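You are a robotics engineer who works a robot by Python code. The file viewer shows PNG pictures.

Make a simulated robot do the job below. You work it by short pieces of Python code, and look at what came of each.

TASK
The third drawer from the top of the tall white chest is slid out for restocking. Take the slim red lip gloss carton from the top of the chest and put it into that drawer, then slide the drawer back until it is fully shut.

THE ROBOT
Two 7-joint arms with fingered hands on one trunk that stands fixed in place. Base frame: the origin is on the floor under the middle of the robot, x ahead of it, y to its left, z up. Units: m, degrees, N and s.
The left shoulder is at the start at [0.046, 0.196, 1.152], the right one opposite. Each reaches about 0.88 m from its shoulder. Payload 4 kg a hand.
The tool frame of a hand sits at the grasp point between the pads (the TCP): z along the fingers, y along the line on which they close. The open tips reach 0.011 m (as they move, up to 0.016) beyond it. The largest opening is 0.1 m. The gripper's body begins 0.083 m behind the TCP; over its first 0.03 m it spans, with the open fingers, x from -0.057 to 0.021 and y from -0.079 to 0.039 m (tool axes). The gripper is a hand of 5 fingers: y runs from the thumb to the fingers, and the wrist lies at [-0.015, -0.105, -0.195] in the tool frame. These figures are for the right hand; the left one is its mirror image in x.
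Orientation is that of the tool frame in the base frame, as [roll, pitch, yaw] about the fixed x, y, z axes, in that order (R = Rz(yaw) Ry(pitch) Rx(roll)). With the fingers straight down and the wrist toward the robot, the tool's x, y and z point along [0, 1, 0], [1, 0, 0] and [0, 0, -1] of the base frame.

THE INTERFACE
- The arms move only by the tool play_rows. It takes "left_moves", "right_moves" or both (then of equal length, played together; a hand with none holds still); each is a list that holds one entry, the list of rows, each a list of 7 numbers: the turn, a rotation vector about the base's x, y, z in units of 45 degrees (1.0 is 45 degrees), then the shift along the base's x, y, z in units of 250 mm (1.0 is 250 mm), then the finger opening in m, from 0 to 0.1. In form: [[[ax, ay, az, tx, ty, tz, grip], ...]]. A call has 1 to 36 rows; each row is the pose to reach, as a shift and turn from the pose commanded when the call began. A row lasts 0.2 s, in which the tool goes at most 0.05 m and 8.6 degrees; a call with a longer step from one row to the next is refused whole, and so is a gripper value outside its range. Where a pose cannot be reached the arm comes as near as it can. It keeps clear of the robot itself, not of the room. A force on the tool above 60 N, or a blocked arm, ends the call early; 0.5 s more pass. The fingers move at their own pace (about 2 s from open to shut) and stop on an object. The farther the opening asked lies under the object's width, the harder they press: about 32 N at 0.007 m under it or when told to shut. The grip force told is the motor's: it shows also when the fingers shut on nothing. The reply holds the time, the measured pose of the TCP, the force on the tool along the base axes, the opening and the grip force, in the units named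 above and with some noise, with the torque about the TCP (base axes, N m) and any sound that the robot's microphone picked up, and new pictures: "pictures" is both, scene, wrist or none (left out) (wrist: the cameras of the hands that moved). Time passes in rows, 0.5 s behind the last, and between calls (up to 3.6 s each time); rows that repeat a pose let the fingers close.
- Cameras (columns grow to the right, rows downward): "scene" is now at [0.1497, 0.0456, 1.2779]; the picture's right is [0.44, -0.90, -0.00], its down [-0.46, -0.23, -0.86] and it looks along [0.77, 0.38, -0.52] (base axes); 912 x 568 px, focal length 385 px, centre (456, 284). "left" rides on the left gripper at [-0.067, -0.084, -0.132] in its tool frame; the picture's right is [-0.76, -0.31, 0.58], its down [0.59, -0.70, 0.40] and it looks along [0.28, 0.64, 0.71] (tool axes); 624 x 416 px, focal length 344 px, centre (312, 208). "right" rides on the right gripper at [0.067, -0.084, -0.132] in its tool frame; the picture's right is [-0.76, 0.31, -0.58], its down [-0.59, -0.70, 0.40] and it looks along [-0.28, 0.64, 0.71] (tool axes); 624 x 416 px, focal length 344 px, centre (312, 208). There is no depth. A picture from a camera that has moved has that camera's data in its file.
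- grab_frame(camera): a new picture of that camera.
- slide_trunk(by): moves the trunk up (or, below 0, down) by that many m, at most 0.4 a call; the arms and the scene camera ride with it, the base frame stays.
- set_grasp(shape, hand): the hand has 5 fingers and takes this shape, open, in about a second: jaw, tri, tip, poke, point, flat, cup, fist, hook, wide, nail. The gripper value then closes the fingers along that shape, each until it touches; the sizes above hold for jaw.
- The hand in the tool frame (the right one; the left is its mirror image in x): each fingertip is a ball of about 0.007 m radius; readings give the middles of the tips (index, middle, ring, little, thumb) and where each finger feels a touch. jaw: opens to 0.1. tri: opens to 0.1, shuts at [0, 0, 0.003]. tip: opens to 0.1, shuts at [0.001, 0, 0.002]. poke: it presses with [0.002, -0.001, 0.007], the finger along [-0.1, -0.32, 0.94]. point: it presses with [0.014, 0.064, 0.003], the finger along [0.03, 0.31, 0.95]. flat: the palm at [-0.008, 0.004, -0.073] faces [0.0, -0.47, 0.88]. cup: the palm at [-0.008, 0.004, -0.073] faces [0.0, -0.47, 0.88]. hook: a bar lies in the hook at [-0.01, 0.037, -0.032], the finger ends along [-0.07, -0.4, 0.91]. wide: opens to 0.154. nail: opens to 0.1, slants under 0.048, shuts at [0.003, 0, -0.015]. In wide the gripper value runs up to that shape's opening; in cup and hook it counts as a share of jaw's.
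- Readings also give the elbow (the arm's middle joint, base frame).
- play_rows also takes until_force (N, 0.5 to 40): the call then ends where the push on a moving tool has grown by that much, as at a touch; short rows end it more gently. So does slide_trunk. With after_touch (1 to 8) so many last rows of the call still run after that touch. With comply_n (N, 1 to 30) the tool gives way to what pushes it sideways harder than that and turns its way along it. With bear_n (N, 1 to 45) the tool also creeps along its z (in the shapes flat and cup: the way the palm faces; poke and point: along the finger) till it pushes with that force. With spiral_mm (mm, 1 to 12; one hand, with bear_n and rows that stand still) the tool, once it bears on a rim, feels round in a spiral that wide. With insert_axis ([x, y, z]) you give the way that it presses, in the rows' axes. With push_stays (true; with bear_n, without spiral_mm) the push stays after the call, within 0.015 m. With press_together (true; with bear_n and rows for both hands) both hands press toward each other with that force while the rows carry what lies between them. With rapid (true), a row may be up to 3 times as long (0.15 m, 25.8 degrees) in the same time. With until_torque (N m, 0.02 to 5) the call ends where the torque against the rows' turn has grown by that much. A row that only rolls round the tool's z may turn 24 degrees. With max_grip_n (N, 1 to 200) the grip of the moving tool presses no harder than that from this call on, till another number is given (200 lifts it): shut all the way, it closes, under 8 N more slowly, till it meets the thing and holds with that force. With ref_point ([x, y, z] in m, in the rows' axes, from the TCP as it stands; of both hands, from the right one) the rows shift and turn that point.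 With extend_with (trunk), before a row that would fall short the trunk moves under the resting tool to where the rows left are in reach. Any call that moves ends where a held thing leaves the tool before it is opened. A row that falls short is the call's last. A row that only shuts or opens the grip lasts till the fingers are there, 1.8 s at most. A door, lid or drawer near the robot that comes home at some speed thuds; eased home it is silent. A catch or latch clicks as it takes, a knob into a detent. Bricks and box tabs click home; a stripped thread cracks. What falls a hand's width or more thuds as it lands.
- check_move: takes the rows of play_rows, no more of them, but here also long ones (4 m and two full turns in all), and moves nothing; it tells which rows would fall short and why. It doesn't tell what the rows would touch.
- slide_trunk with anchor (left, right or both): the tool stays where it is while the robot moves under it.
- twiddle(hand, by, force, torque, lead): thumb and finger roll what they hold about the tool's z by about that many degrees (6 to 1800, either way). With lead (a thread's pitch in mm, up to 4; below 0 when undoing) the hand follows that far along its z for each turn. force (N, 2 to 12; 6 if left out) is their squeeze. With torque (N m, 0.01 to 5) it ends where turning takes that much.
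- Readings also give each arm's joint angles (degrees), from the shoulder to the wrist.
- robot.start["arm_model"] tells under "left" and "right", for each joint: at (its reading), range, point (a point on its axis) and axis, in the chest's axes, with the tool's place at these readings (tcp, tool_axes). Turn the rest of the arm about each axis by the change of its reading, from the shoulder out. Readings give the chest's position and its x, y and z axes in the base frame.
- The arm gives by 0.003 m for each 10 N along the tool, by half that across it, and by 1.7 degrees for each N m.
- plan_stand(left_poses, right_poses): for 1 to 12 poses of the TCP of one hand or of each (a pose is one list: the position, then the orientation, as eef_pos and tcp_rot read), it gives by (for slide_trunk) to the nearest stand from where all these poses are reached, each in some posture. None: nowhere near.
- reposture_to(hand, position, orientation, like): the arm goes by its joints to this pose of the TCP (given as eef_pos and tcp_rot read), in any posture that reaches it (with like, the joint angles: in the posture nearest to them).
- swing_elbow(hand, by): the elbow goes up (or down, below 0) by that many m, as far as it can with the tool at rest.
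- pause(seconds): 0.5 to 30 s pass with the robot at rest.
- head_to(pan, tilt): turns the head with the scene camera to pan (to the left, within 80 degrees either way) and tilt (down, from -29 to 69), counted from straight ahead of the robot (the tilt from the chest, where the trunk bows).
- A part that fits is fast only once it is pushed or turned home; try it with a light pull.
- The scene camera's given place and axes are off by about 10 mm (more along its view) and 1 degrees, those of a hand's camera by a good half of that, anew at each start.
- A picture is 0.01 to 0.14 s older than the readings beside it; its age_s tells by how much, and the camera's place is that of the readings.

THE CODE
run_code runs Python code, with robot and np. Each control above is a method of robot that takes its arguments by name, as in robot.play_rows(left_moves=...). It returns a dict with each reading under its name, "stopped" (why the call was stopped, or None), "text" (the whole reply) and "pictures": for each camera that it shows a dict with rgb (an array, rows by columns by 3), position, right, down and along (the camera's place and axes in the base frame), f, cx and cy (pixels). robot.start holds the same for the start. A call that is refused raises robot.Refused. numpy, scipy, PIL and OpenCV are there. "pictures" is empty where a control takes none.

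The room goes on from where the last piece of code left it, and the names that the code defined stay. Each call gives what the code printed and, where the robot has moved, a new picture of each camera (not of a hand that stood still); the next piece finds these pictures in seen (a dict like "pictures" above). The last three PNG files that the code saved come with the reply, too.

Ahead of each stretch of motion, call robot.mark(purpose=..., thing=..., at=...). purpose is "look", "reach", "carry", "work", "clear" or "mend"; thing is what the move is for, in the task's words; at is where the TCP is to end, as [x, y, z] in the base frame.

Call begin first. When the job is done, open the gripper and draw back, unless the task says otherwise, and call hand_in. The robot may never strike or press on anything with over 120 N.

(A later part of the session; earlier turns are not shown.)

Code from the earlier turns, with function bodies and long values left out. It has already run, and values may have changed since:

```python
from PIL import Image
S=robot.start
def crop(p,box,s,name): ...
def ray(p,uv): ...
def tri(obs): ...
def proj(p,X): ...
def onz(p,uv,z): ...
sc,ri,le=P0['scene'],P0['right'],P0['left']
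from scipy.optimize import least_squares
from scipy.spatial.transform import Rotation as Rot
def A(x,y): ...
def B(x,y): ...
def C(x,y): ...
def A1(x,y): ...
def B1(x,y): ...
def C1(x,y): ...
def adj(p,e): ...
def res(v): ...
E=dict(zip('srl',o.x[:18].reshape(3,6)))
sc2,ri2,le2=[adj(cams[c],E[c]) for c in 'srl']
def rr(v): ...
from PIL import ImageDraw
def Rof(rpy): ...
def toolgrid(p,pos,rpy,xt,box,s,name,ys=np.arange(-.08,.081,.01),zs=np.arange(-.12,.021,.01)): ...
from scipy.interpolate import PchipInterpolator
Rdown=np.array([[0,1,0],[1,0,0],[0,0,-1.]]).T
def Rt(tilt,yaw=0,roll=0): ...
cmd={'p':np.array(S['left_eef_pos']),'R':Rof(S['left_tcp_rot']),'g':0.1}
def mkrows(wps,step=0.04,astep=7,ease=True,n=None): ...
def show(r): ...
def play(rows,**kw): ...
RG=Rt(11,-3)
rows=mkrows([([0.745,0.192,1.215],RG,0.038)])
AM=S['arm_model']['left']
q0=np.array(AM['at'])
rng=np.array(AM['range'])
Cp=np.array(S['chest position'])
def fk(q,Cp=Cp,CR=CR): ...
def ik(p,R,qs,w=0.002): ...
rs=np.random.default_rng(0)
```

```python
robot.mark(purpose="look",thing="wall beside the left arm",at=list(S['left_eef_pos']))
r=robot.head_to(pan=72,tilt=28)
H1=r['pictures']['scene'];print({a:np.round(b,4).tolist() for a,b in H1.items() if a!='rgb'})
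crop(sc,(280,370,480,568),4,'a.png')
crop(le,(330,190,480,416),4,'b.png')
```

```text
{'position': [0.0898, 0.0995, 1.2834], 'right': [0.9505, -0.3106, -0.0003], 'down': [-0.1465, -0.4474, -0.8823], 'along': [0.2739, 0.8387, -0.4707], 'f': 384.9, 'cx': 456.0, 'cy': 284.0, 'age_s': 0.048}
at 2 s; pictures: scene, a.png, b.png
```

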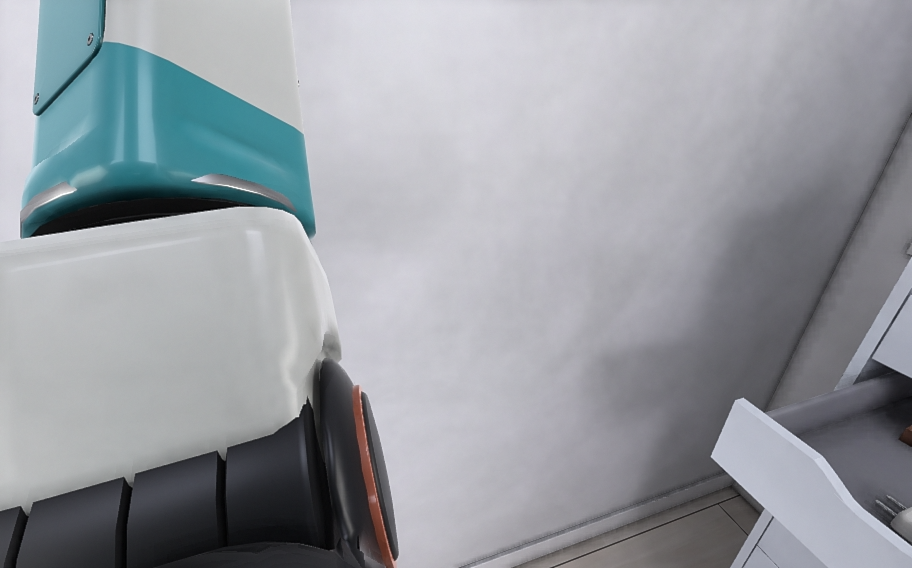

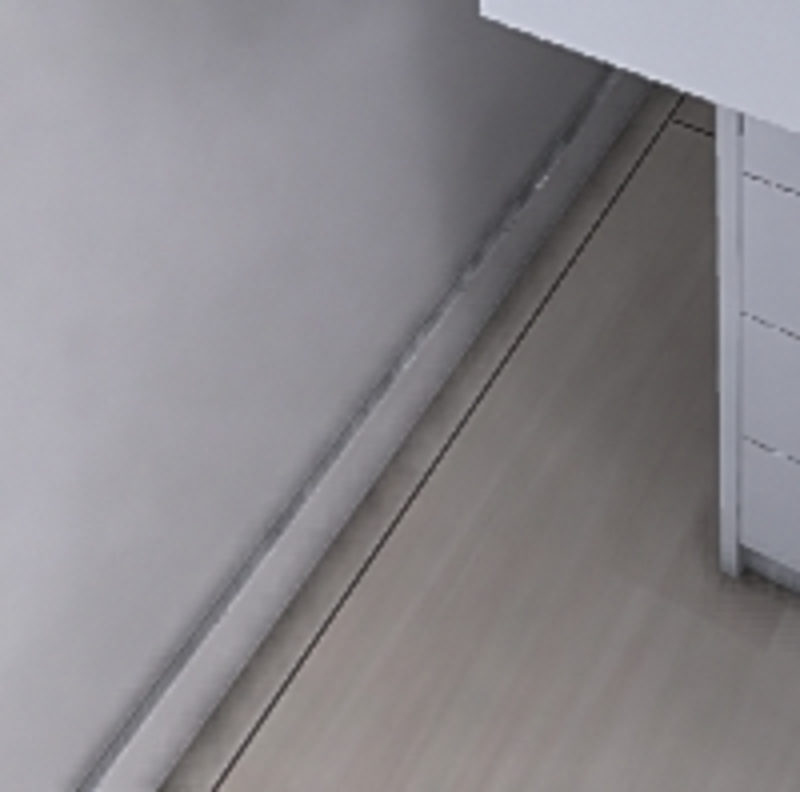

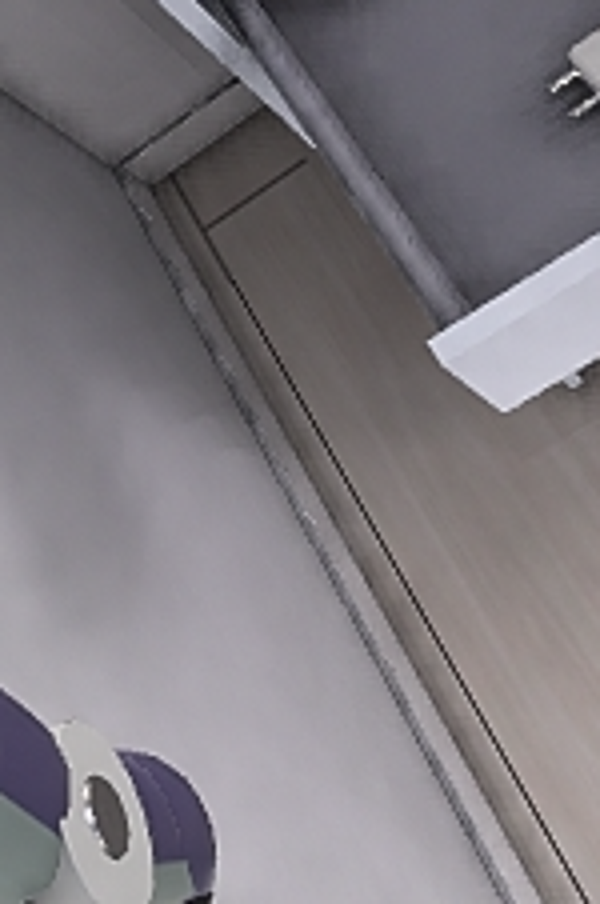

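```python
H1a=adj(H1,E['s'])
print('floor line',[onz(sc2,(280+x/4,370+y/4),0) for x,y in [(158,790),(420,420),(650,95)]],[onz(le2,(330+x/4,190+y/4),0) for x,y in [(155,187),(340,520),(545,900)]],[onz(H1a,p,0) for p in [(512,567),(730,487)]])
print('chest foot',onz(sc2,(280+722/4,370+573/4),0),onz(le2,(330+313/4,190+148/4),0))
# wall corner line
print('corner',[ (lambda o,d:np.round(o+d*(1.27-o[0])/d[0],3))(*ray(c,p)) for c,p in [(le2,(330,190+92/4)),(le2,(360,232)),(H1a,(911,113)),(H1a,(767,405))]],onz(le2,(330+155/4,190+187/4),0))
pre=np.array([0.745,0.192,1.215])
for like in [[96,19,-36,58,39,-88,15],[106,27,-64,58,61,-78,24],[119,29,-93,58,82,-66,28],[90,3,-2,58,6,-95,-2]]:
    q1,e=ik(pre,RG,np.array(like,float));print(np.round(q1),e)
    for t in np.linspace(0,1,11):
        P,R,J=fk(q0+(q1-q0)*t);print('  ',np.round(P,3),'elb',np.round(J[3],3),'wr',np.round(J[5],3),'z',np.round(R[:,2],2))
```

```text
floor line [array([0.4467, 0.6429, 0.    ]), array([0.7661, 0.6405, 0.    ]), array([1.1885, 0.6375, 0.    ])] [array([1.2712, 0.6369, 0.    ]), array([0.7764, 0.6354, 0.    ]), array([0.3858, 0.6394, 0.    ])] [array([0.4307, 0.6368, 0.    ]), array([1.2703, 0.6309, 0.    ])]
chest foot [0.766  0.3434 0.    ] [1.1834 0.4325 0.    ]
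corner [array([1.27 , 0.655, 0.364]), array([1.27 , 0.644, 0.089]), array([1.27 , 0.645, 1.21 ]), array([1.27 , 0.642, 0.384])] [1.2712 0.6369 0.    ]
[ 96.  19. -36.  58.  39. -88.  15.] 1.0910453581942673e-05
   [0.38  0.322 1.432] elb [0.051 0.418 1.415] wr [0.274 0.337 1.627] z [ 0. -0. -1.]
   [0.365 0.441 1.42 ] elb [0.025 0.468 1.361] wr [0.235 0.459 1.599] z [ 0.13 -0.12 -0.99]
   [0.359 0.538 1.373] elb [0.018 0.507 1.297] wr [0.215 0.561 1.541] z [ 0.21 -0.22 -0.95]
   [0.373 0.604 1.303] elb [0.032 0.531 1.231] wr [0.223 0.634 1.464] z [ 0.25 -0.32 -0.91]
   [0.411 0.631 1.225] elb [0.067 0.54  1.172] wr [0.262 0.673 1.385] z [ 0.25 -0.4  -0.88]
   [0.47  0.62  1.157] elb [0.119 0.532 1.125] wr [0.328 0.675 1.318] z [ 0.22 -0.46 -0.86]
   [0.543 0.573 1.111] elb [0.18  0.509 1.097] wr [0.409 0.639 1.276] z [ 0.16 -0.48 -0.87]
   [0.616 0.499 1.095] elb [0.244 0.471 1.09 ] wr [0.491 0.568 1.265] z [ 0.1  -0.44 -0.89]
   [0.679 0.405 1.11 ] elb [0.303 0.42  1.104] wr [0.56  0.469 1.286] z [ 0.07 -0.35 -0.93]
   [0.724 0.301 1.152] elb [0.348 0.359 1.136] wr [0.601 0.348 1.33 ] z [ 0.1  -0.2  -0.97]
   [0.745 0.192 1.215] elb [0.375 0.291 1.18 ] wr [0.606 0.214 1.386] z [ 0.19 -0.01 -0.98]
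[106.  27. -64.  58.  61. -78.  24.] 1.5382836491013537e-05
   [0.38  0.322 1.432] elb [0.051 0.418 1.415] wr [0.274 0.337 1.627] z [ 0. -0. -1.]
   [0.366 0.439 1.418] elb [0.021 0.466 1.363] wr [0.237 0.462 1.597] z [ 0.12 -0.15 -0.98]
   [0.361 0.534 1.368] elb [0.011 0.504 1.302] wr [0.219 0.565 1.536] z [ 0.2  -0.28 -0.94]
   [0.377 0.594 1.296] elb [0.024 0.529 1.239] wr [0.229 0.637 1.456] z [ 0.24 -0.39 -0.89]
   [0.419 0.615 1.22 ] elb [0.057 0.539 1.183] wr [0.272 0.673 1.376] z [ 0.24 -0.48 -0.84]
   [0.481 0.597 1.155] elb [0.107 0.535 1.141] wr [0.34  0.669 1.311] z [ 0.2  -0.54 -0.82]
   [0.553 0.545 1.114] elb [0.168 0.517 1.118] wr [0.422 0.628 1.274] z [ 0.14 -0.56 -0.82]
   [0.623 0.468 1.102] elb [0.231 0.485 1.117] wr [0.502 0.553 1.268] z [ 0.08 -0.51 -0.85]
   [0.682 0.378 1.118] elb [0.288 0.441 1.138] wr [0.566 0.453 1.292] z [ 0.05 -0.4  -0.91]
   [0.723 0.284 1.157] elb [0.331 0.387 1.176] wr [0.602 0.337 1.335] z [ 0.08 -0.23 -0.97]
   [0.745 0.192 1.215] elb [0.355 0.327 1.225] wr [0.606 0.214 1.386] z [ 0.19 -0.01 -0.98]
[119.  29. -93.  58.  82. -66.  28.] 5.456229918350766e-06
   [0.38  0.322 1.432] elb [0.051 0.418 1.415] wr [0.274 0.337 1.627] z [ 0. -0. -1.]
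   [0.366 0.441 1.414] elb [0.017 0.466 1.363] wr [0.237 0.469 1.593] z [ 0.12 -0.18 -0.98]
   [0.364 0.534 1.359] elb [0.005 0.504 1.301] wr [0.22  0.576 1.524] z [ 0.21 -0.34 -0.92]
   [0.385 0.589 1.283] elb [0.018 0.529 1.237] wr [0.236 0.648 1.437] z [ 0.25 -0.47 -0.84]
   [0.434 0.6   1.205] elb [0.054 0.539 1.183] wr [0.286 0.677 1.352] z [ 0.24 -0.58 -0.78]
   [0.501 0.568 1.143] elb [0.107 0.535 1.145] wr [0.362 0.663 1.288] z [ 0.19 -0.64 -0.74]
   [0.574 0.504 1.108] elb [0.169 0.517 1.131] wr [0.447 0.61  1.256] z [ 0.12 -0.65 -0.75]
   [0.639 0.422 1.101] elb [0.231 0.486 1.14 ] wr [0.524 0.528 1.258] z [ 0.05 -0.6  -0.8 ]
   [0.69  0.335 1.119] elb [0.284 0.444 1.172] wr [0.579 0.427 1.288] z [ 0.02 -0.47 -0.88]
   [0.725 0.256 1.157] elb [0.319 0.394 1.22 ] wr [0.606 0.319 1.335] z [ 0.07 -0.26 -0.96]
   [0.745 0.192 1.215] elb [0.333 0.337 1.278] wr [0.606 0.214 1.386] z [ 0.19 -0.01 -0.98]
[ 90.   3.  -2.  58.   6. -95.  -2.] 1.654617567449577e-05
   [0.38  0.322 1.432] elb [0.051 0.418 1.415] wr [0.274 0.337 1.627] z [ 0. -0. -1.]
   [0.363 0.447 1.426] elb [0.027 0.473 1.355] wr [0.228 0.461 1.602] z [ 0.16 -0.08 -0.98]
   [0.355 0.554 1.382] elb [0.024 0.514 1.284] wr [0.202 0.565 1.543] z [ 0.26 -0.15 -0.95]
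   [0.366 0.628 1.31 ] elb [0.044 0.536 1.21 ] wr [0.206 0.642 1.463] z [ 0.32 -0.22 -0.92]
   [0.404 0.664 1.227] elb [0.085 0.538 1.144] wr [0.243 0.684 1.379] z [ 0.33 -0.29 -0.9 ]
   [0.465 0.657 1.152] elb [0.142 0.522 1.093] wr [0.309 0.688 1.307] z [ 0.3  -0.35 -0.89]
   [0.542 0.611 1.101] elb [0.209 0.487 1.063] wr [0.394 0.654 1.26 ] z [ 0.24 -0.38 -0.89]
   [0.621 0.532 1.082] elb [0.275 0.435 1.057] wr [0.482 0.584 1.247] z [ 0.18 -0.37 -0.91]
   [0.688 0.43  1.097] elb [0.333 0.369 1.073] wr [0.557 0.481 1.269] z [ 0.13 -0.3  -0.94]
   [0.732 0.314 1.144] elb [0.373 0.294 1.107] wr [0.602 0.355 1.319] z [ 0.13 -0.18 -0.98]
   [0.745 0.192 1.215] elb [0.389 0.213 1.153] wr [0.606 0.214 1.386] z [ 0.19 -0.01 -0.98]
at 2 s; pictures: none, as the robot has not moved
```

```python
from scipy.optimize import minimize
handpts=np.array([[x,y,z] for x in(-.024,.058) for y,z in[(.067,.011),(-.068,.011),(.04,-.09),(-.08,-.1)]]+[[-.08,-.084,-.132]])
def path(q1,n=13):
    return [fk(q0+(q1-q0)*t) for t in np.linspace(0,1,n)]
def stats(q1):
    T=path(q1);P=np.array([t[0] for t in T]);W=np.array([t[2][5] for t in T])
    u=P[-1]-P[0];u/=np.linalg.norm(u);d=P-P[0];dev=np.linalg.norm(d-np.outer(d@u,u),axis=1).max()
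    hy=max((t[0]+handpts@t[1].T)[:,1].max() for t in T)
    L=np.linalg.norm(np.diff(P,axis=0),axis=1).sum()+np.linalg.norm(P[-1]-pre)
    a=sum(Rot.from_matrix(T[i+1][1]@T[i][1].T).magnitude() for i in range(len(T)-1))+Rot.from_matrix(RG@T[-1][1].T).magnitude()
    return dict(L=L,a=a,dev=dev,hy=hy,wy=W[:,1].max(),sink=min(P[0,2],P[-1,2])-P[:,2].min(),zmin=P[:,2].min(),P=P[-1],R=T[-1][1])
def cost(q):
    s=stats(q);pen=lambda v:max(v,0)**2*2000
    return s['L']+.15*s['a']+pen(s['dev']-.15)+pen(s['hy']-.53)+pen(s['wy']-.52)+pen(s['sink']-.02)+pen(1.12-s['zmin'])+pen((q[1]-62)/200)+pen(.17-s['P'][1])
best=[]
for qs in [[100,60,-70,110,70,-80,40],[60,60,-20,115,80,-100,20]]:
    o=minimize(cost,np.array(qs,float),method='L-BFGS-B',bounds=list(zip(rng[:,0]+12,rng[:,1]-12)),options=dict(maxiter=80,eps=1e-3))
    s=stats(o.x);print(np.round(o.x,1),o.fun,{k:np.round(v,3).tolist() for k,v in s.items()},Rot.from_matrix(s['R']).as_euler('xyz',degrees=True));best.append((o.fun,o.x))
qv=min(best,key=lambda b:b[0])[1]
for P,R,J in path(qv): print('  ',np.round(P,3),'elb',np.round(J[3],3),'wr',np.round(J[5],3),'z',np.round(R[:,2],2),'y',np.round(R[:,1],2))
```

```text
[ 29.2  62.   37.3 130.1  78.6 -98.8  24. ] 0.8056926243298913 {'L': 0.699, 'a': 0.709, 'dev': 0.07, 'hy': 0.49, 'wy': 0.453, 'sink': 0.0, 'zmin': 1.187, 'P': [0.396, 0.376, 1.187], 'R': [[0.109, 0.91, 0.399], [0.99, -0.062, -0.128], [-0.092, 0.409, -0.908]]} [155.73679803   5.28726678  83.72151552]
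[ 29.2  62.   37.3 130.1  78.6 -98.8  24. ] 0.805692624890077 {'L': 0.699, 'a': 0.708, 'dev': 0.07, 'hy': 0.49, 'wy': 0.453, 'sink': 0.0, 'zmin': 1.187, 'P': [0.396, 0.376, 1.187], 'R': [[0.109, 0.91, 0.399], [0.99, -0.062, -0.128], [-0.092, 0.409, -0.908]]} [155.74504626   5.28342808  83.72271428]
   [0.38  0.322 1.432] elb [0.051 0.418 1.415] wr [0.274 0.337 1.627] z [ 0. -0. -1.] y [1. 0. 0.]
   [0.374 0.351 1.409] elb [0.046 0.445 1.389] wr [0.268 0.367 1.603] z [ 0.   -0.01 -1.  ] y [1.   0.01 0.  ]
   [0.37  0.375 1.384] elb [0.042 0.469 1.361] wr [0.262 0.392 1.578] z [ 0.01 -0.02 -1.  ] y [1.   0.01 0.01]
   [0.367 0.394 1.359] elb [0.041 0.49  1.33 ] wr [0.257 0.413 1.551] z [ 0.02 -0.03 -1.  ] y [1.   0.01 0.02]
   [0.366 0.408 1.333] elb [0.042 0.508 1.298] wr [0.253 0.429 1.523] z [ 0.04 -0.03 -1.  ] y [ 1.   -0.    0.04]
   [0.366 0.418 1.308] elb [0.045 0.522 1.264] wr [0.249 0.441 1.495] z [ 0.07 -0.04 -1.  ] y [ 1.   -0.01  0.07]
   [0.368 0.423 1.284] elb [0.05  0.532 1.229] wr [0.245 0.449 1.467] z [ 0.1  -0.05 -0.99] y [ 0.99 -0.02  0.1 ]
   [0.371 0.424 1.261] elb [0.058 0.538 1.194] wr [0.242 0.453 1.439] z [ 0.13 -0.06 -0.99] y [ 0.99 -0.03  0.13]
   [0.375 0.421 1.241] elb [0.068 0.54  1.158] wr [0.239 0.453 1.412] z [ 0.18 -0.07 -0.98] y [ 0.98 -0.04  0.18]
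   [0.38  0.414 1.223] elb [0.08  0.538 1.124] wr [0.236 0.45  1.387] z [ 0.22 -0.08 -0.97] y [ 0.97 -0.05  0.23]
   [0.386 0.404 1.208] elb [0.094 0.532 1.09 ] wr [0.232 0.443 1.363] z [ 0.28 -0.09 -0.96] y [ 0.96 -0.06  0.28]
   [0.391 0.391 1.196] elb [0.11  0.522 1.059] wr [0.228 0.434 1.341] z [ 0.34 -0.11 -0.94] y [ 0.94 -0.06  0.34]
   [0.396 0.376 1.187] elb [0.127 0.508 1.029] wr [0.224 0.423 1.32 ] z [ 0.4  -0.13 -0.91] y [ 0.91 -0.06  0.41]
at 2 s; pictures: none, as the robot has not moved
```

```python
robot.mark(purpose="reach",thing="red lip gloss carton",at=[0.745,0.192,1.215])
r=robot.head_to(pan=10,tilt=26);H2=r['pictures']['scene']
Pv,Rv,_=fk(qv)
r=robot.reposture_to(hand='left',position=Pv.tolist(),orientation=Rot.from_matrix(Rv).as_euler('xyz',degrees=True).tolist(),like=qv.tolist())
show(r)
cmd['p']=Pv.copy();cmd['R']=Rv.copy()
rows=mkrows([(pre,RG,0.038)])
print(len(rows),robot.check_move(left_moves=[rows])['text'])
```

```text
stopped None
t 6.0
left_eef_pos [0.3961, 0.3765, 1.186]
left_tcp_rot [155.7, 5.2, 83.5]
left_ft_force [0.1, -0.1, -0.2]
left_torque [-0.02, -0.01, 0.0]
left_opening 0.0998
left_finger_force 0.0
left_fingertips [[-0.0069, 0.0553, 0.0], [0.0109, 0.057, 0.0041], [0.0277, 0.0584, 0.0003], [0.0423, 0.0522, -0.0212], [-0.0003, -0.0581, 0.0027]]
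left_elbow [-0.09, 0.4766, 1.2997]
left_joint angles [54.5, 128.1, -33.4, 130.2, 113.2, -29.6, 16.2]
chest position [0.026, 0.0002, 1.1517]
[]
12 left hand would fall short: row 12 (row 12: joint 2 at its end (1 is at the shoulder); short by 0.017 m and 1.0 degrees; another posture of the arm reaches the last pose; with extend_with the robot looks for a place from which the rows are in reach)
left fingertips at the last pose, as now bent (base frame): [[0.799, 0.183, 1.225], [0.802, 0.2, 1.222], [0.803, 0.217, 1.226], [0.795, 0.232, 1.246], [0.689, 0.195, 1.201]]
at 6 s; pictures: scene, left
```

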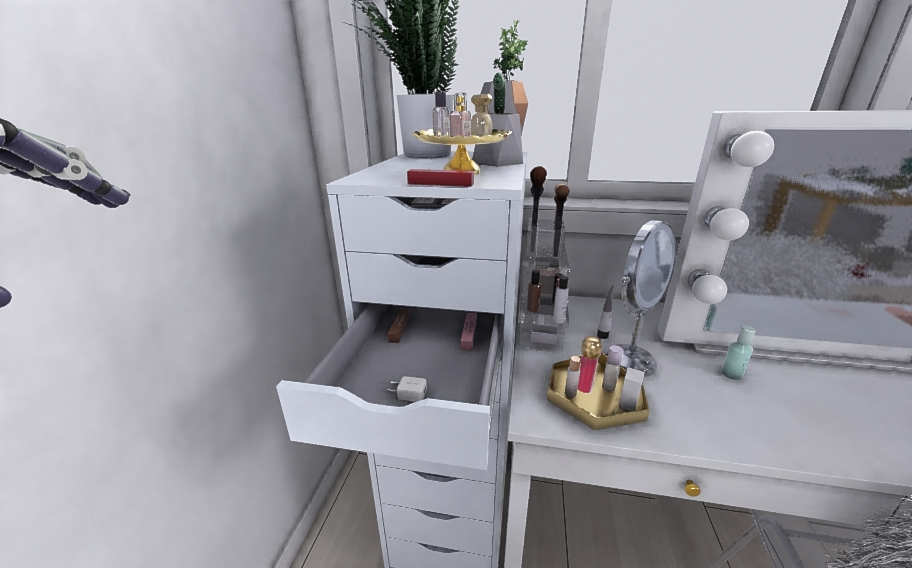

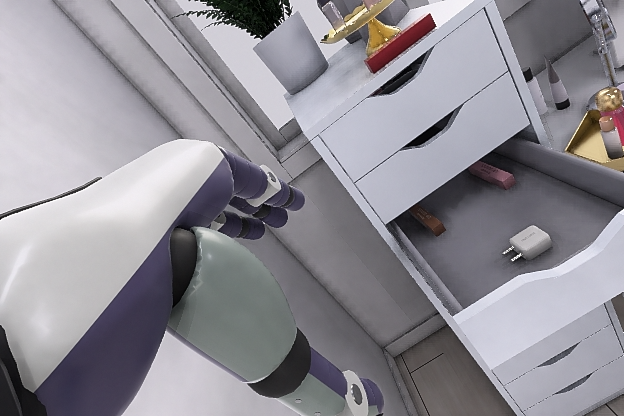

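```python
print(r['text'])
L1=seen['left'];H3=seen['scene']
qc=np.array(r['left_joint angles']);print(fk(qc)[0],fk(qc)[2][3])
import inspect
try: print(inspect.signature(robot.reposture_to), robot.reposture_to.__doc__)
except Exception as e: print(e)
eul=lambda R:Rot.from_matrix(R).as_euler('xyz',degrees=True).tolist()
print(robot.plan_stand(left_poses=[[0.80,0.19,1.17]+eul(RG),[0.71,0.18,0.855]+eul(RG)])['text'])
for name,w in {'direct':[(pre,RG,.038),([.80,.19,1.17],RG,.038)],
 'low':[([.5,.42,1.05],RG,.06),([.65,.3,1.1],RG,.04),(pre,RG,.038),([.80,.19,1.17],RG,.038)],
 'out':[([.5,.48,1.15],RG,.06),([.68,.38,1.15],RG,.04),(pre,RG,.038),([.80,.19,1.17],RG,.038)],
 'in':[([.45,.2,1.1],RG,.06),(pre,RG,.038),([.80,.19,1.17],RG,.038)]}.items():
    print(name,robot.check_move(left_moves=[mkrows(w)])['text'])
```

```text
t: 6.0
left_eef_pos: [0.3961, 0.3765, 1.186]
left_tcp_rot: [155.7, 5.2, 83.5]
left_ft_force: [0.1, -0.1, -0.2]
left_torque: [-0.02, -0.01, 0.0]
left_opening: 0.0998
left_finger_force: 0.0
left_shape: jaw
left_fingertips: [[-0.0069, 0.0553, 0.0], [0.0109, 0.057, 0.0041], [0.0277, 0.0584, 0.0003], [0.0423, 0.0522, -0.0212], [-0.0003, -0.0581, 0.0027]]
left_joint angles: [54.5, 128.1, -33.4, 130.2, 113.2, -29.6, 16.2]
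left_elbow: [-0.09, 0.4766, 1.2997]
right_eef_pos: [0.5561, -0.0692, 1.4046]
right_tcp_rot: [-180.0, 0.0, 90.1]
right_ft_force: [0.0, -0.2, -0.3]
right_torque: [0.01, 0.01, 0.0]
right_opening: 0.1
right_finger_force: 0.1
right_shape: jaw
right_fingertips: [[0.0062, 0.0554, -0.0004], [-0.0112, 0.0571, 0.0037], [-0.0278, 0.0573, 0.0005], [-0.043, 0.053, -0.021], [0.0002, -0.0571, 0.0026]]
right_joint angles: [133.9, 13.9, -69.3, 54.2, -101.2, 108.2, -141.1]
right_elbow: [0.3022, -0.2513, 1.3728]
trunk travel left (down, up): [-0.35, 0.397]
chest position: [0.026, 0.0002, 1.1517]
chest axes: [[0.9962, 0.0001, -0.087], [-0.0001, 1.0, 0.0], [0.087, 0.0, 0.9962]]
head pan, tilt: [10.1, 25.9]
[0.39582445 0.37634986 1.18683942] [-0.08930463  0.47672972  1.29896817]
(**given) None
by: None
direct left hand would fall short: row 11, 12, 13, 14 (row 11: joint 2 at its end (1 is at the shoulder); short by 0.013 m and 0.0 degrees; another posture of the arm reaches the last pose; with extend_with the robot looks for a place from which the rows are in reach)
left fingertips at the last pose, as now bent (base frame): [[0.854, 0.181, 1.18], [0.857, 0.198, 1.177], [0.858, 0.215, 1.181], [0.85, 0.23, 1.201], [0.744, 0.193, 1.156]]
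low left hand would fall short: row 15, 16, 17, 18 (row 15: joint 2 at its end (1 is at the shoulder); short by 0.012 m and 0.0 degrees; another posture of the arm reaches the last pose; with extend_with the robot looks for a place from which the rows are in reach)
left fingertips at the last pose, as now bent (base frame): [[0.854, 0.181, 1.18], [0.857, 0.198, 1.177], [0.858, 0.215, 1.181], [0.85, 0.23, 1.201], [0.744, 0.193, 1.156]]
out left hand would fall short: row 15, 16, 17, 18 (row 15: joint 2 at its end (1 is at the shoulder); short by 0.014 m and 0.0 degrees; another posture of the arm reaches the last pose; with extend_with the robot looks for a place from which the rows are in reach)
left fingertips at the last pose, as now bent (base frame): [[0.854, 0.181, 1.18], [0.857, 0.198, 1.177], [0.858, 0.215, 1.181], [0.85, 0.23, 1.201], [0.744, 0.193, 1.156]]
in left hand would fall short: row 14, 15, 16, 17 (row 14: joint 2 at its end (1 is at the shoulder); short by 0.01 m and 0.0 degrees; another posture of the arm reaches the last pose; with extend_with the robot looks for a place from which the rows are in reach)
left fingertips at the last pose, as now bent (base frame): [[0.854, 0.181, 1.18], [0.857, 0.198, 1.177], [0.858, 0.215, 1.181], [0.85, 0.23, 1.201], [0.744, 0.193, 1.156]]
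at 6 s; pictures: scene
```

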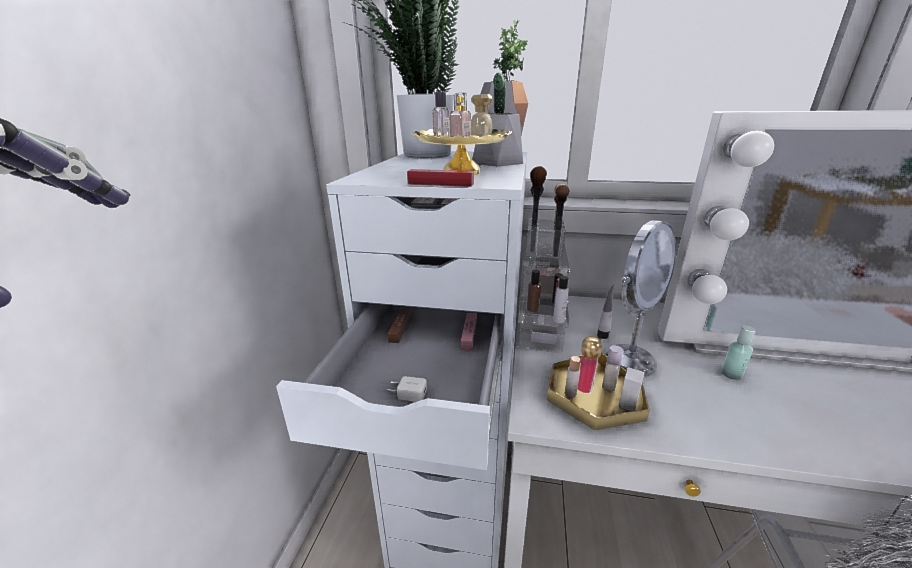

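```python
for ps in [[0.80,0.19,1.17],[0.745,0.192,1.215],[0.71,0.18,0.855]]:
    print(ps,robot.plan_stand(left_poses=[ps+eul(RG)])['text'])
def pstats(qa,qb,n=25):
    T=[fk(qa+(qb-qa)*t) for t in np.linspace(0,1,n)];P=np.array([t[0] for t in T]);W=np.array([t[2][5] for t in T])
    u=P[-1]-P[0];u/=np.linalg.norm(u);d=P-P[0];dev=np.linalg.norm(d-np.outer(d@u,u),axis=1).max()
    Hh=np.concatenate([t[0]+handpts@t[1].T for t in T])
    return dict(dev=dev,sink=min(P[0,2],P[-1,2])-P[:,2].min(),hy=Hh[:,1].max(),hymin=Hh[:,1].min(),hx=Hh[:,0].max(),hz=Hh[:,2].min(),wy=W[:,1].max())
def allsol(tgt,R,n=50):
    sol=[]
    for k in range(n):
        q,e=ik(np.array(tgt),R,rs.uniform(rng[:,0],rng[:,1]))
        if e<.1 and all(np.abs(q-s).max()>8 for s in sol): sol.append(q)
    return sol
for q in sorted(allsol(pre,RG,70),key=lambda q:np.abs(q-qc).max()): print(np.round(q),{k:round(v,3) for k,v in pstats(qc,q).items()})
```

```text
[0.8, 0.19, 1.17] by: None
[0.745, 0.192, 1.215] by: 0.2
[0.71, 0.18, 0.855] by: -0.1
[111.  29. -75.  58.  69. -73.  26.] {'dev': np.float64(0.129), 'sink': np.float64(0.038), 'hy': np.float64(0.519), 'hymin': np.float64(0.118), 'hx': np.float64(0.816), 'hz': np.float64(1.097), 'wy': np.float64(0.502)}
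[ 127.   28. -111.   58.   95.  -58.   28.] {'dev': np.float64(0.12), 'sink': np.float64(0.082), 'hy': np.float64(0.513), 'hymin': np.float64(0.118), 'hx': np.float64(0.816), 'hz': np.float64(1.05), 'wy': np.float64(0.505)}
[106.  27. -64.  58.  60. -78.  24.] {'dev': np.float64(0.133), 'sink': np.float64(0.022), 'hy': np.float64(0.518), 'hymin': np.float64(0.118), 'hx': np.float64(0.816), 'hz': np.float64(1.113), 'wy': np.float64(0.499)}
[ 134.   24. -127.   58.  109.  -51.   26.] {'dev': np.float64(0.125), 'sink': np.float64(0.103), 'hy': np.float64(0.507), 'hymin': np.float64(0.118), 'hx': np.float64(0.816), 'hz': np.float64(1.029), 'wy': np.float64(0.503)}
[ 97.  20. -39.  58.  41. -87.  16.] {'dev': np.float64(0.149), 'sink': np.float64(0.0), 'hy': np.float64(0.517), 'hymin': np.float64(0.118), 'hx': np.float64(0.816), 'hz': np.float64(1.144), 'wy': np.float64(0.49)}
[ 93.  13. -23.  58.  27. -91.   9.] {'dev': np.float64(0.167), 'sink': np.float64(0.0), 'hy': np.float64(0.518), 'hymin': np.float64(0.118), 'hx': np.float64(0.816), 'hz': np.float64(1.144), 'wy': np.float64(0.483)}
[ 90.   5.  -6.  58.  10. -94.   0.] {'dev': np.float64(0.2), 'sink': np.float64(0.0), 'hy': np.float64(0.524), 'hymin': np.float64(0.118), 'hx': np.float64(0.817), 'hz': np.float64(1.144), 'wy': np.float64(0.477)}
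[ 92.  -9.  22.  58. -18. -93. -15.] {'dev': np.float64(0.283), 'sink': np.float64(0.0), 'hy': np.float64(0.57), 'hymin': np.float64(0.118), 'hx': np.float64(0.818), 'hz': np.float64(1.144), 'wy': np.float64(0.482)}
[ 92.  -9.  22.  58. 162.  93. 165.] {'dev': np.float64(0.45), 'sink': np.float64(0.0), 'hy': np.float64(0.692), 'hymin': np.float64(0.118), 'hx': np.float64(0.819), 'hz': np.float64(1.144), 'wy': np.float64(0.482)}
[102. -21.  54.  57. 133.  85. 151.] {'dev': np.float64(0.484), 'sink': np.float64(0.0), 'hy': np.float64(0.781), 'hymin': np.float64(0.118), 'hx': np.float64(0.816), 'hz': np.float64(1.144), 'wy': np.float64(0.528)}
[ 97. -17.  41.  57. -36. -89. -24.] {'dev': np.float64(0.35), 'sink': np.float64(0.0), 'hy': np.float64(0.638), 'hymin': np.float64(0.118), 'hx': np.float64(0.82), 'hz': np.float64(1.144), 'wy': np.float64(0.505)}
[134. -21. 126.  57.  77.  53. 143.] {'dev': np.float64(0.534), 'sink': np.float64(0.052), 'hy': np.float64(0.938), 'hymin': np.float64(0.118), 'hx': np.float64(0.816), 'hz': np.float64(1.103), 'wy': np.float64(0.685)}
[137. -19. 135.  58.  69.  50. 144.] {'dev': np.float64(0.537), 'sink': np.float64(0.084), 'hy': np.float64(0.945), 'hymin': np.float64(0.118), 'hx': np.float64(0.816), 'hz': np.float64(1.075), 'wy': np.float64(0.697)}
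[ 140.   19. -145.   58.  -51.   43. -160.] {'dev': np.float64(0.182), 'sink': np.float64(0.02), 'hy': np.float64(0.574), 'hymin': np.float64(0.086), 'hx': np.float64(0.816), 'hz': np.float64(1.096), 'wy': np.float64(0.499)}
[140. -15. 145.  58.  57.  45. 147.] {'dev': np.float64(0.54), 'sink': np.float64(0.126), 'hy': np.float64(0.95), 'hymin': np.float64(0.118), 'hx': np.float64(0.816), 'hz': np.float64(1.036), 'wy': np.float64(0.71)}
[ 135.   23. -131.   58.  -67.   49. -154.] {'dev': np.float64(0.19), 'sink': np.float64(0.006), 'hy': np.float64(0.581), 'hymin': np.float64(0.095), 'hx': np.float64(0.816), 'hz': np.float64(1.118), 'wy': np.float64(0.502)}
[ 123.   29. -101.   58.  -92.   62. -152.] {'dev': np.float64(0.212), 'sink': np.float64(0.0), 'hy': np.float64(0.58), 'hymin': np.float64(0.116), 'hx': np.float64(0.816), 'hz': np.float64(1.144), 'wy': np.float64(0.505)}
[ 111.   28.  -75.   58. -111.   73. -154.] {'dev': np.float64(0.233), 'sink': np.float64(0.0), 'hy': np.float64(0.565), 'hymin': np.float64(0.118), 'hx': np.float64(0.816), 'hz': np.float64(1.144), 'wy': np.float64(0.502)}
[  97.   21.  -41.   58. -137.   86. -163.] {'dev': np.float64(0.267), 'sink': np.float64(0.0), 'hy': np.float64(0.539), 'hymin': np.float64(0.118), 'hx': np.float64(0.816), 'hz': np.float64(1.144), 'wy': np.float64(0.49)}
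[  95.   17.  -32.   58. -145.   89. -167.] {'dev': np.float64(0.28), 'sink': np.float64(0.0), 'hy': np.float64(0.531), 'hymin': np.float64(0.118), 'hx': np.float64(0.816), 'hz': np.float64(1.144), 'wy': np.float64(0.486)}
at 6 s; pictures: scene
```

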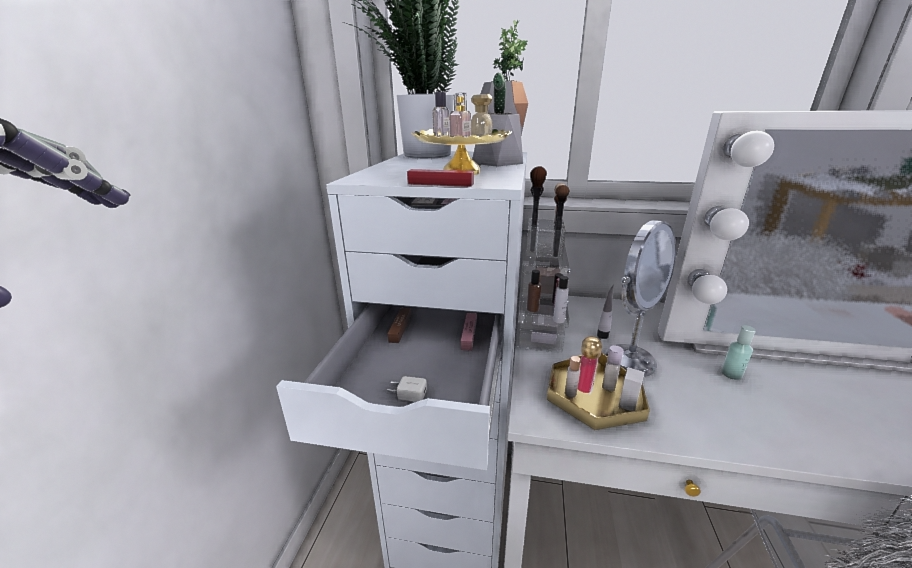

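```python
pre1=np.array([0.722,0.195,1.255])
def chestclear(qa,qb):
    m=9
    for t in np.linspace(0,1,40):
        P,R,J=fk(qa+(qb-qa)*t);Hh=P+handpts@R.T
        for lo,hi in [([.774,.02,0],[1.25,.35,1.18]),([.826,.04,1.15],[1.25,.35,1.5]),([.525,.03,.8],[.8,.34,.935])]:
            m=min(m,np.linalg.norm(np.maximum(np.maximum(np.array(lo)-Hh,Hh-np.array(hi)),0),axis=1).min())
    return m
for q in sorted(allsol(pre1,RG,80),key=lambda q:np.abs(q-qc).max()):
    s=pstats(qc,q)
    if s['dev']<.23 and s['sink']<.07: print(np.round(q),{k:float(round(v,3)) for k,v in s.items()},round(chestclear(qc,q),3))
print(robot.check_move(left_moves=[mkrows([(pre1,RG,.1)])])['text'])
```

```text
[124.  30. -94.  59.  84. -69.  28.] {'dev': 0.121, 'sink': 0.041, 'hy': 0.515, 'hymin': 0.121, 'hx': 0.793, 'hz': 1.089, 'wy': 0.504} 0.001
[120.  30. -85.  59.  78. -73.  27.] {'dev': 0.123, 'sink': 0.031, 'hy': 0.516, 'hymin': 0.121, 'hx': 0.793, 'hz': 1.1, 'wy': 0.503} 0.003
[ 130.   29. -106.   59.   93.  -64.   28.] {'dev': 0.119, 'sink': 0.055, 'hy': 0.512, 'hymin': 0.121, 'hx': 0.793, 'hz': 1.075, 'wy': 0.504} 0.0
[112.  29. -69.  59.  67. -80.  25.] {'dev': 0.128, 'sink': 0.012, 'hy': 0.516, 'hymin': 0.121, 'hx': 0.793, 'hz': 1.12, 'wy': 0.499} 0.016
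[ 98.  18. -31.  59.  36. -94.  14.] {'dev': 0.152, 'sink': 0.0, 'hy': 0.515, 'hymin': 0.121, 'hx': 0.794, 'hz': 1.144, 'wy': 0.484} 0.032
[ 94.   6.  -7.  59.  11. -99.   1.] {'dev': 0.192, 'sink': 0.0, 'hy': 0.522, 'hymin': 0.121, 'hx': 0.795, 'hz': 1.144, 'wy': 0.474} 0.031
[  94.    1.    2.   59.    2. -100.   -4.] {'dev': 0.214, 'sink': 0.0, 'hy': 0.531, 'hymin': 0.121, 'hx': 0.795, 'hz': 1.144, 'wy': 0.472} 0.031
[ 143.   21. -140.   59.  -56.   49. -158.] {'dev': 0.181, 'sink': 0.0, 'hy': 0.574, 'hymin': 0.088, 'hx': 0.793, 'hz': 1.124, 'wy': 0.499} 0.0
[ 136.   27. -120.   59.  -75.   57. -153.] {'dev': 0.194, 'sink': 0.0, 'hy': 0.579, 'hymin': 0.102, 'hx': 0.793, 'hz': 1.144, 'wy': 0.503} 0.009
[ 126.   30.  -99.   59.  -92.   67. -152.] {'dev': 0.211, 'sink': 0.0, 'hy': 0.574, 'hymin': 0.119, 'hx': 0.793, 'hz': 1.144, 'wy': 0.504} 0.018
[ 116.   30.  -77.   59. -107.   76. -153.] {'dev': 0.228, 'sink': 0.0, 'hy': 0.562, 'hymin': 0.121, 'hx': 0.793, 'hz': 1.144, 'wy': 0.501} 0.03
every row is in reach
left fingertips at the last pose, as now bent (base frame): [[0.776, 0.186, 1.265], [0.779, 0.203, 1.262], [0.78, 0.22, 1.266], [0.772, 0.235, 1.286], [0.666, 0.198, 1.241]]
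at 6 s; pictures: scene
```

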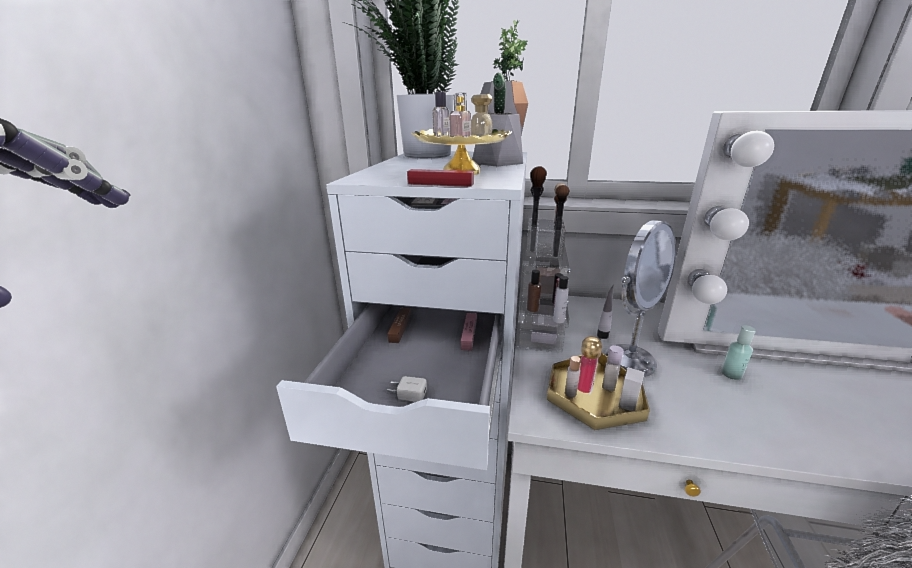

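```python
for p,tl in [([0.69,0.18,1.26],-3),([0.70,0.17,1.27],2)]:
    R=Rt(tl,-3);print(p,tl,robot.check_move(left_moves=[mkrows([(p,R,.1)])])['text'].split('\n')[0])
    for q in sorted(allsol(p,R,60),key=lambda q:np.abs(q-qc).max()):
        s=pstats(qc,q)
        if s['dev']<.22 and s['sink']<.06: print(np.round(q),{k:float(round(v,3)) for k,v in s.items()},round(chestclear(qc,q),3))
```

```text
[0.69, 0.18, 1.26] -3 every row is in reach
[116.  21. -66.  46.  70. -94.  19.] {'dev': 0.151, 'sink': 0.012, 'hy': 0.53, 'hymin': 0.104, 'hx': 0.767, 'hz': 1.124, 'wy': 0.513} 0.014
[ 109.   16.  -44.   46.   49. -101.   15.] {'dev': 0.169, 'sink': 0.0, 'hy': 0.533, 'hymin': 0.104, 'hx': 0.771, 'hz': 1.144, 'wy': 0.507} 0.041
[ 105.   12.  -30.   46.   35. -105.   11.] {'dev': 0.187, 'sink': 0.0, 'hy': 0.536, 'hymin': 0.104, 'hx': 0.773, 'hz': 1.144, 'wy': 0.503} 0.053
[ 103.    7.  -16.   46.   20. -108.    5.] {'dev': 0.213, 'sink': 0.0, 'hy': 0.543, 'hymin': 0.104, 'hx': 0.775, 'hz': 1.144, 'wy': 0.501} 0.051
[ 134.   20. -118.   46.  -66.   75. -161.] {'dev': 0.219, 'sink': 0.0, 'hy': 0.587, 'hymin': 0.096, 'hx': 0.759, 'hz': 1.144, 'wy': 0.515} 0.026
[ 142.   14. -145.   46.  -40.   66. -168.] {'dev': 0.204, 'sink': 0.0, 'hy': 0.58, 'hymin': 0.08, 'hx': 0.768, 'hz': 1.112, 'wy': 0.51} 0.019
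[0.7, 0.17, 1.27] 2 every row is in reach
[116.  21. -67.  49.  69. -90.  22.] {'dev': 0.147, 'sink': 0.007, 'hy': 0.524, 'hymin': 0.095, 'hx': 0.776, 'hz': 1.126, 'wy': 0.508} 0.017
[111.  19. -54.  49.  57. -95.  19.] {'dev': 0.156, 'sink': 0.0, 'hy': 0.525, 'hymin': 0.095, 'hx': 0.778, 'hz': 1.144, 'wy': 0.504} 0.036
[ 103.    7.  -19.   49.   22. -104.    7.] {'dev': 0.2, 'sink': 0.0, 'hy': 0.532, 'hymin': 0.095, 'hx': 0.782, 'hz': 1.144, 'wy': 0.493} 0.044
[ 136.   20. -121.   49.  -66.   69. -159.] {'dev': 0.212, 'sink': 0.0, 'hy': 0.583, 'hymin': 0.084, 'hx': 0.77, 'hz': 1.144, 'wy': 0.51} 0.022
at 6 s; pictures: scene
```

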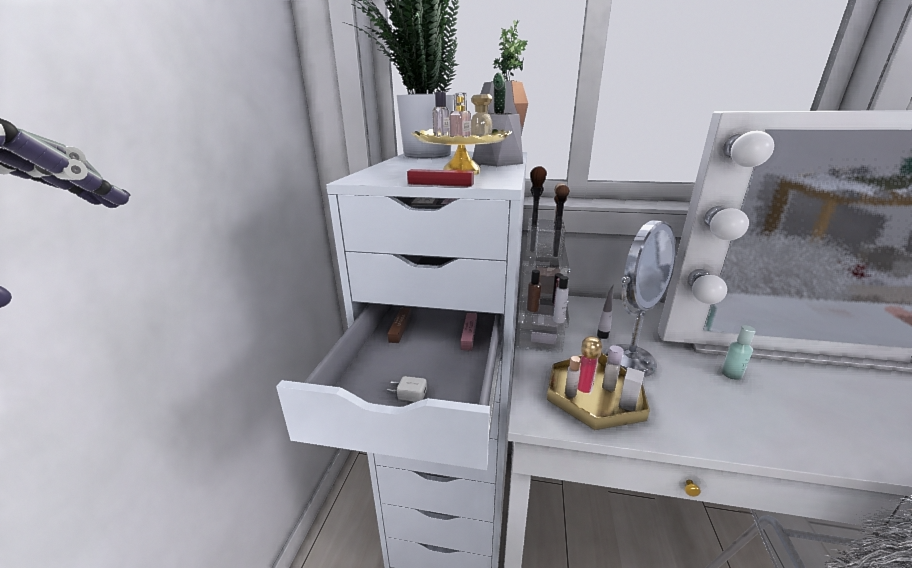

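```python
G=[.80,.19,1.17]
for name,w in {
 'a':[([0.70,0.17,1.27],Rt(2,-3),.05),(pre,RG,.038),(G,RG,.038)],
 'b':[([0.69,0.18,1.26],Rt(-3,-3),.05),(pre,RG,.038),(G,RG,.038)],
 'c':[(pre1,RG,.05),(pre,RG,.038),(G,RG,.038)],
 'd':[([0.72,0.19,1.255],RG,.05)],
 'e':[([0.735,0.19,1.235],RG,.05)],
 'f':[([0.745,0.19,1.26],RG,.05)],
 'g':[([0.70,0.17,1.27],Rt(2,-3),.05),(pre,RG,.038),(G,RG,.038),([.71,.19,1.19],RG,.038),([.71,.19,.855],RG,.038)],
 }.items():
    rows=mkrows(w);print(name,len(rows),robot.check_move(left_moves=[rows])['text'].split('\n')[0])
```

```text
a 16 left hand would fall short: row 10, 11, 12, 13, 14, 15, 16 (row 10: joint 2 at its end (1 is at the shoulder); short by 0.025 m and 0.0 degrees; another posture of the arm reaches the last pose; with extend_with the robot looks for a place from which the rows are in reach)
b 15 left hand would fall short: row 9, 10, 11, 12, 13, 14, 15 (row 9: joint 2 at its end (1 is at the shoulder); short by 0.019 m and 0.0 degrees; another posture of the arm reaches the last pose; with extend_with the robot looks for a place from which the rows are in reach)
c 15 left hand would fall short: row 11, 12, 13, 14, 15 (row 11: joint 2 at its end (1 is at the shoulder); short by 0.016 m and 0.0 degrees; another posture of the arm reaches the last pose; with extend_with the robot looks for a place from which the rows are in reach)
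d 12 left hand would fall short: row 12 (row 12: joint 2 at its end (1 is at the shoulder); short by 0.013 m and 1.0 degrees; another posture of the arm reaches the last pose; with extend_with the robot looks for a place from which the rows are in reach)
e 12 left hand would fall short: row 12 (row 12: joint 2 at its end (1 is at the shoulder); short by 0.016 m and 1.0 degrees; another posture of the arm reaches the last pose; with extend_with the robot looks for a place from which the rows are in reach)
f 13 left hand would fall short: row 12, 13 (row 12: joint 2 at its end (1 is at the shoulder); short by 0.019 m and 1.0 degrees; another posture of the arm reaches the last pose; with extend_with the robot looks for a place from which the rows are in reach)
g 26 left hand would fall short: row 9, 10, 11, 12, 13, 14, 15, 16, 25, 26 (row 9: joint 2 at its end (1 is at the shoulder); short by 0.015 m and 0.0 degrees; another posture of the arm reaches the last pose; with extend_with the robot looks for a place from which the rows are in reach)
at 6 s; pictures: scene
```

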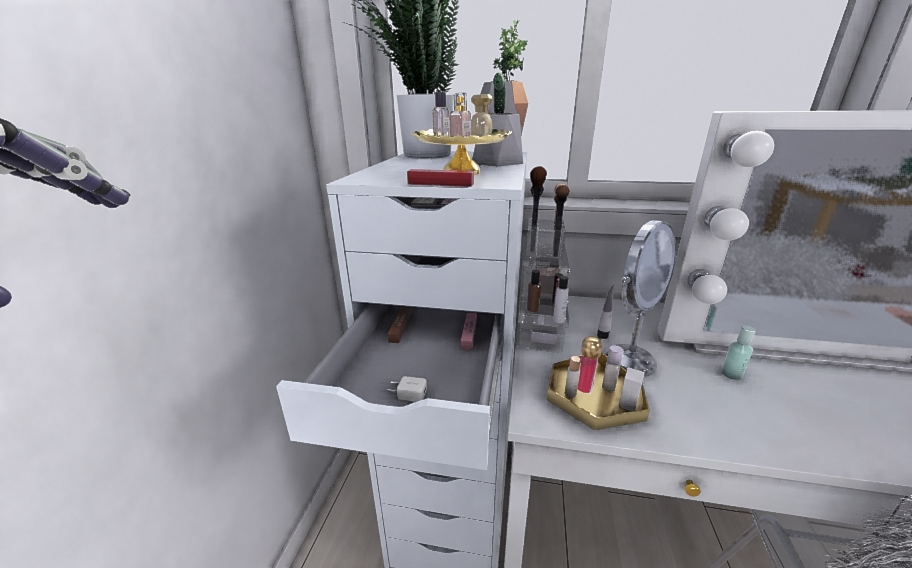

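```python
def ikb(p,R,qs,dz=0):
    def f(q):
        P,Rr,_=fk(q,Cp+[0,0,dz]);return np.r_[(P-p)*100,Rot.from_matrix(Rr@R.T).as_rotvec()*20,(q-qs)*1e-4]
    lo=rng[:,0].copy();lo[1]=95
    o=least_squares(f,qs,bounds=(lo,rng[:,1]));return np.round(o.x),np.round(np.linalg.norm(o.fun[:3])/100,4),np.round(np.degrees(np.linalg.norm(o.fun[3:6])/20),1)
for p,R in [([0.69,0.18,1.26],Rt(-3,-3)),([0.70,0.17,1.27],Rt(2,-3)),(pre1,RG),(pre,RG),(G,RG)]:
    print(p,ikb(np.array(p),R,np.array([-50,140,100,70,100,-60,20.])),ikb(np.array(p),R,np.array([-50,140,100,70,100,-60,20.]),.05))
    for g in [.1,.05]:
      for st in [.04,.03,.02]:
        rows=mkrows([(p,R,g)],step=st);print('    ',g,st,len(rows),robot.check_move(left_moves=[rows])['text'].split('\n')[0][:130])
```

```text
[0.69, 0.18, 1.26] (array([-56., 147.,  90.,  64.,  88., -79.,  30.]), np.float64(0.0203), np.float64(6.4)) (array([-60., 147.,  90.,  66.,  86., -78.,  31.]), np.float64(0.0111), np.float64(3.5))
     0.1 0.04 12 every row is in reach
     0.1 0.03 15 every row is in reach
     0.1 0.02 21 every row is in reach
     0.05 0.04 12 left hand would fall short: row 11, 12 (row 11: joint 2 at its end (1 is at the shoulder); short by 0.024 m and 2.0 degrees; anoth
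     0.05 0.03 15 left hand would fall short: row 13, 14, 15 (row 13: joint 2 at its end (1 is at the shoulder); short by 0.005 m and 0.0 degrees; a
     0.05 0.02 21 left hand would fall short: row 19, 20, 21 (row 19: joint 2 at its end (1 is at the shoulder); short by 0.015 m and 1.0 degrees; a
[0.7, 0.17, 1.27] (array([-56., 147.,  90.,  66.,  86., -75.,  32.]), np.float64(0.02), np.float64(6.3)) (array([-60., 147.,  90.,  68.,  83., -74.,  33.]), np.float64(0.0108), np.float64(3.4))
     0.1 0.04 12 every row is in reach
     0.1 0.03 15 every row is in reach
     0.1 0.02 21 every row is in reach
     0.05 0.04 12 left hand would fall short: row 11, 12 (row 11: joint 2 at its end (1 is at the shoulder); short by 0.024 m and 1.0 degrees; anoth
     0.05 0.03 15 left hand would fall short: row 13, 14, 15 (row 13: joint 2 at its end (1 is at the shoulder); short by 0.005 m and 0.0 degrees; a
     0.05 0.02 21 left hand would fall short: row 19, 20, 21 (row 19: joint 2 at its end (1 is at the shoulder); short by 0.015 m and 1.0 degrees; a
[0.722 0.195 1.255] (array([-58., 147.,  90.,  64.,  81., -69.,  30.]), np.float64(0.0058), np.float64(1.8)) (array([-59., 146.,  83.,  67.,  82., -65.,  34.]), np.float64(0.0), np.float64(0.0))
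     0.1 0.04 12 every row is in reach
     0.1 0.03 15 every row is in reach
     0.1 0.02 21 every row is in reach
     0.05 0.04 12 left hand would fall short: row 12 (row 12: joint 2 at its end (1 is at the shoulder); short by 0.013 m and 1.0 degrees; another p
     0.05 0.03 15 left hand would fall short: row 15 (row 15: joint 2 at its end (1 is at the shoulder); short by 0.013 m and 1.0 degrees; another p
     0.05 0.02 21 left hand would fall short: row 20, 21 (row 20: joint 2 at its end (1 is at the shoulder); short by 0.005 m and 0.0 degrees; anoth
[0.745 0.192 1.215] (array([-63., 147.,  90.,  64.,  78., -65.,  31.]), np.float64(0.0083), np.float64(2.5)) (array([-66., 147.,  89.,  65.,  76., -63.,  33.]), np.float64(0.0008), np.float64(0.2))
     0.1 0.04 12 every row is in reach
     0.1 0.03 16 every row is in reach
     0.1 0.02 22 every row is in reach
     0.05 0.04 12 left hand would fall short: row 12 (row 12: joint 2 at its end (1 is at the shoulder); short by 0.017 m and 1.0 degrees; another p
     0.05 0.03 16 left hand would fall short: row 15, 16 (row 15: joint 2 at its end (1 is at the shoulder); short by 0.006 m and 0.0 degrees; anoth
     0.05 0.02 22 left hand would fall short: row 21, 22 (row 21: joint 2 at its end (1 is at the shoulder); short by 0.009 m and 0.0 degrees; anoth
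[0.8, 0.19, 1.17] (array([-66., 147.,  84.,  62.,  78., -52.,  32.]), np.float64(0.0269), np.float64(7.2)) (array([-66., 147.,  76.,  63.,  79., -46.,  36.]), np.float64(0.0233), np.float64(5.8))
     0.1 0.04 14 every row is in reach
     0.1 0.03 17 every row is in reach
     0.1 0.02 25 every row is in reach
     0.05 0.04 14 left hand would fall short: row 12, 13, 14 (row 12: joint 2 at its end (1 is at the shoulder); short by 0.008 m and 0.0 degrees; a
     0.05 0.03 17 left hand would fall short: row 15, 16, 17 (row 15: joint 1, 2 at its end (1 is at the shoulder); short by 0.015 m and 1.0 degrees
     0.05 0.02 25 left hand would fall short: row 22, 23, 24, 25 (row 22: joint 1, 2 at its end (1 is at the shoulder); short by 0.007 m and 0.0 deg
at 6 s; pictures: scene
```

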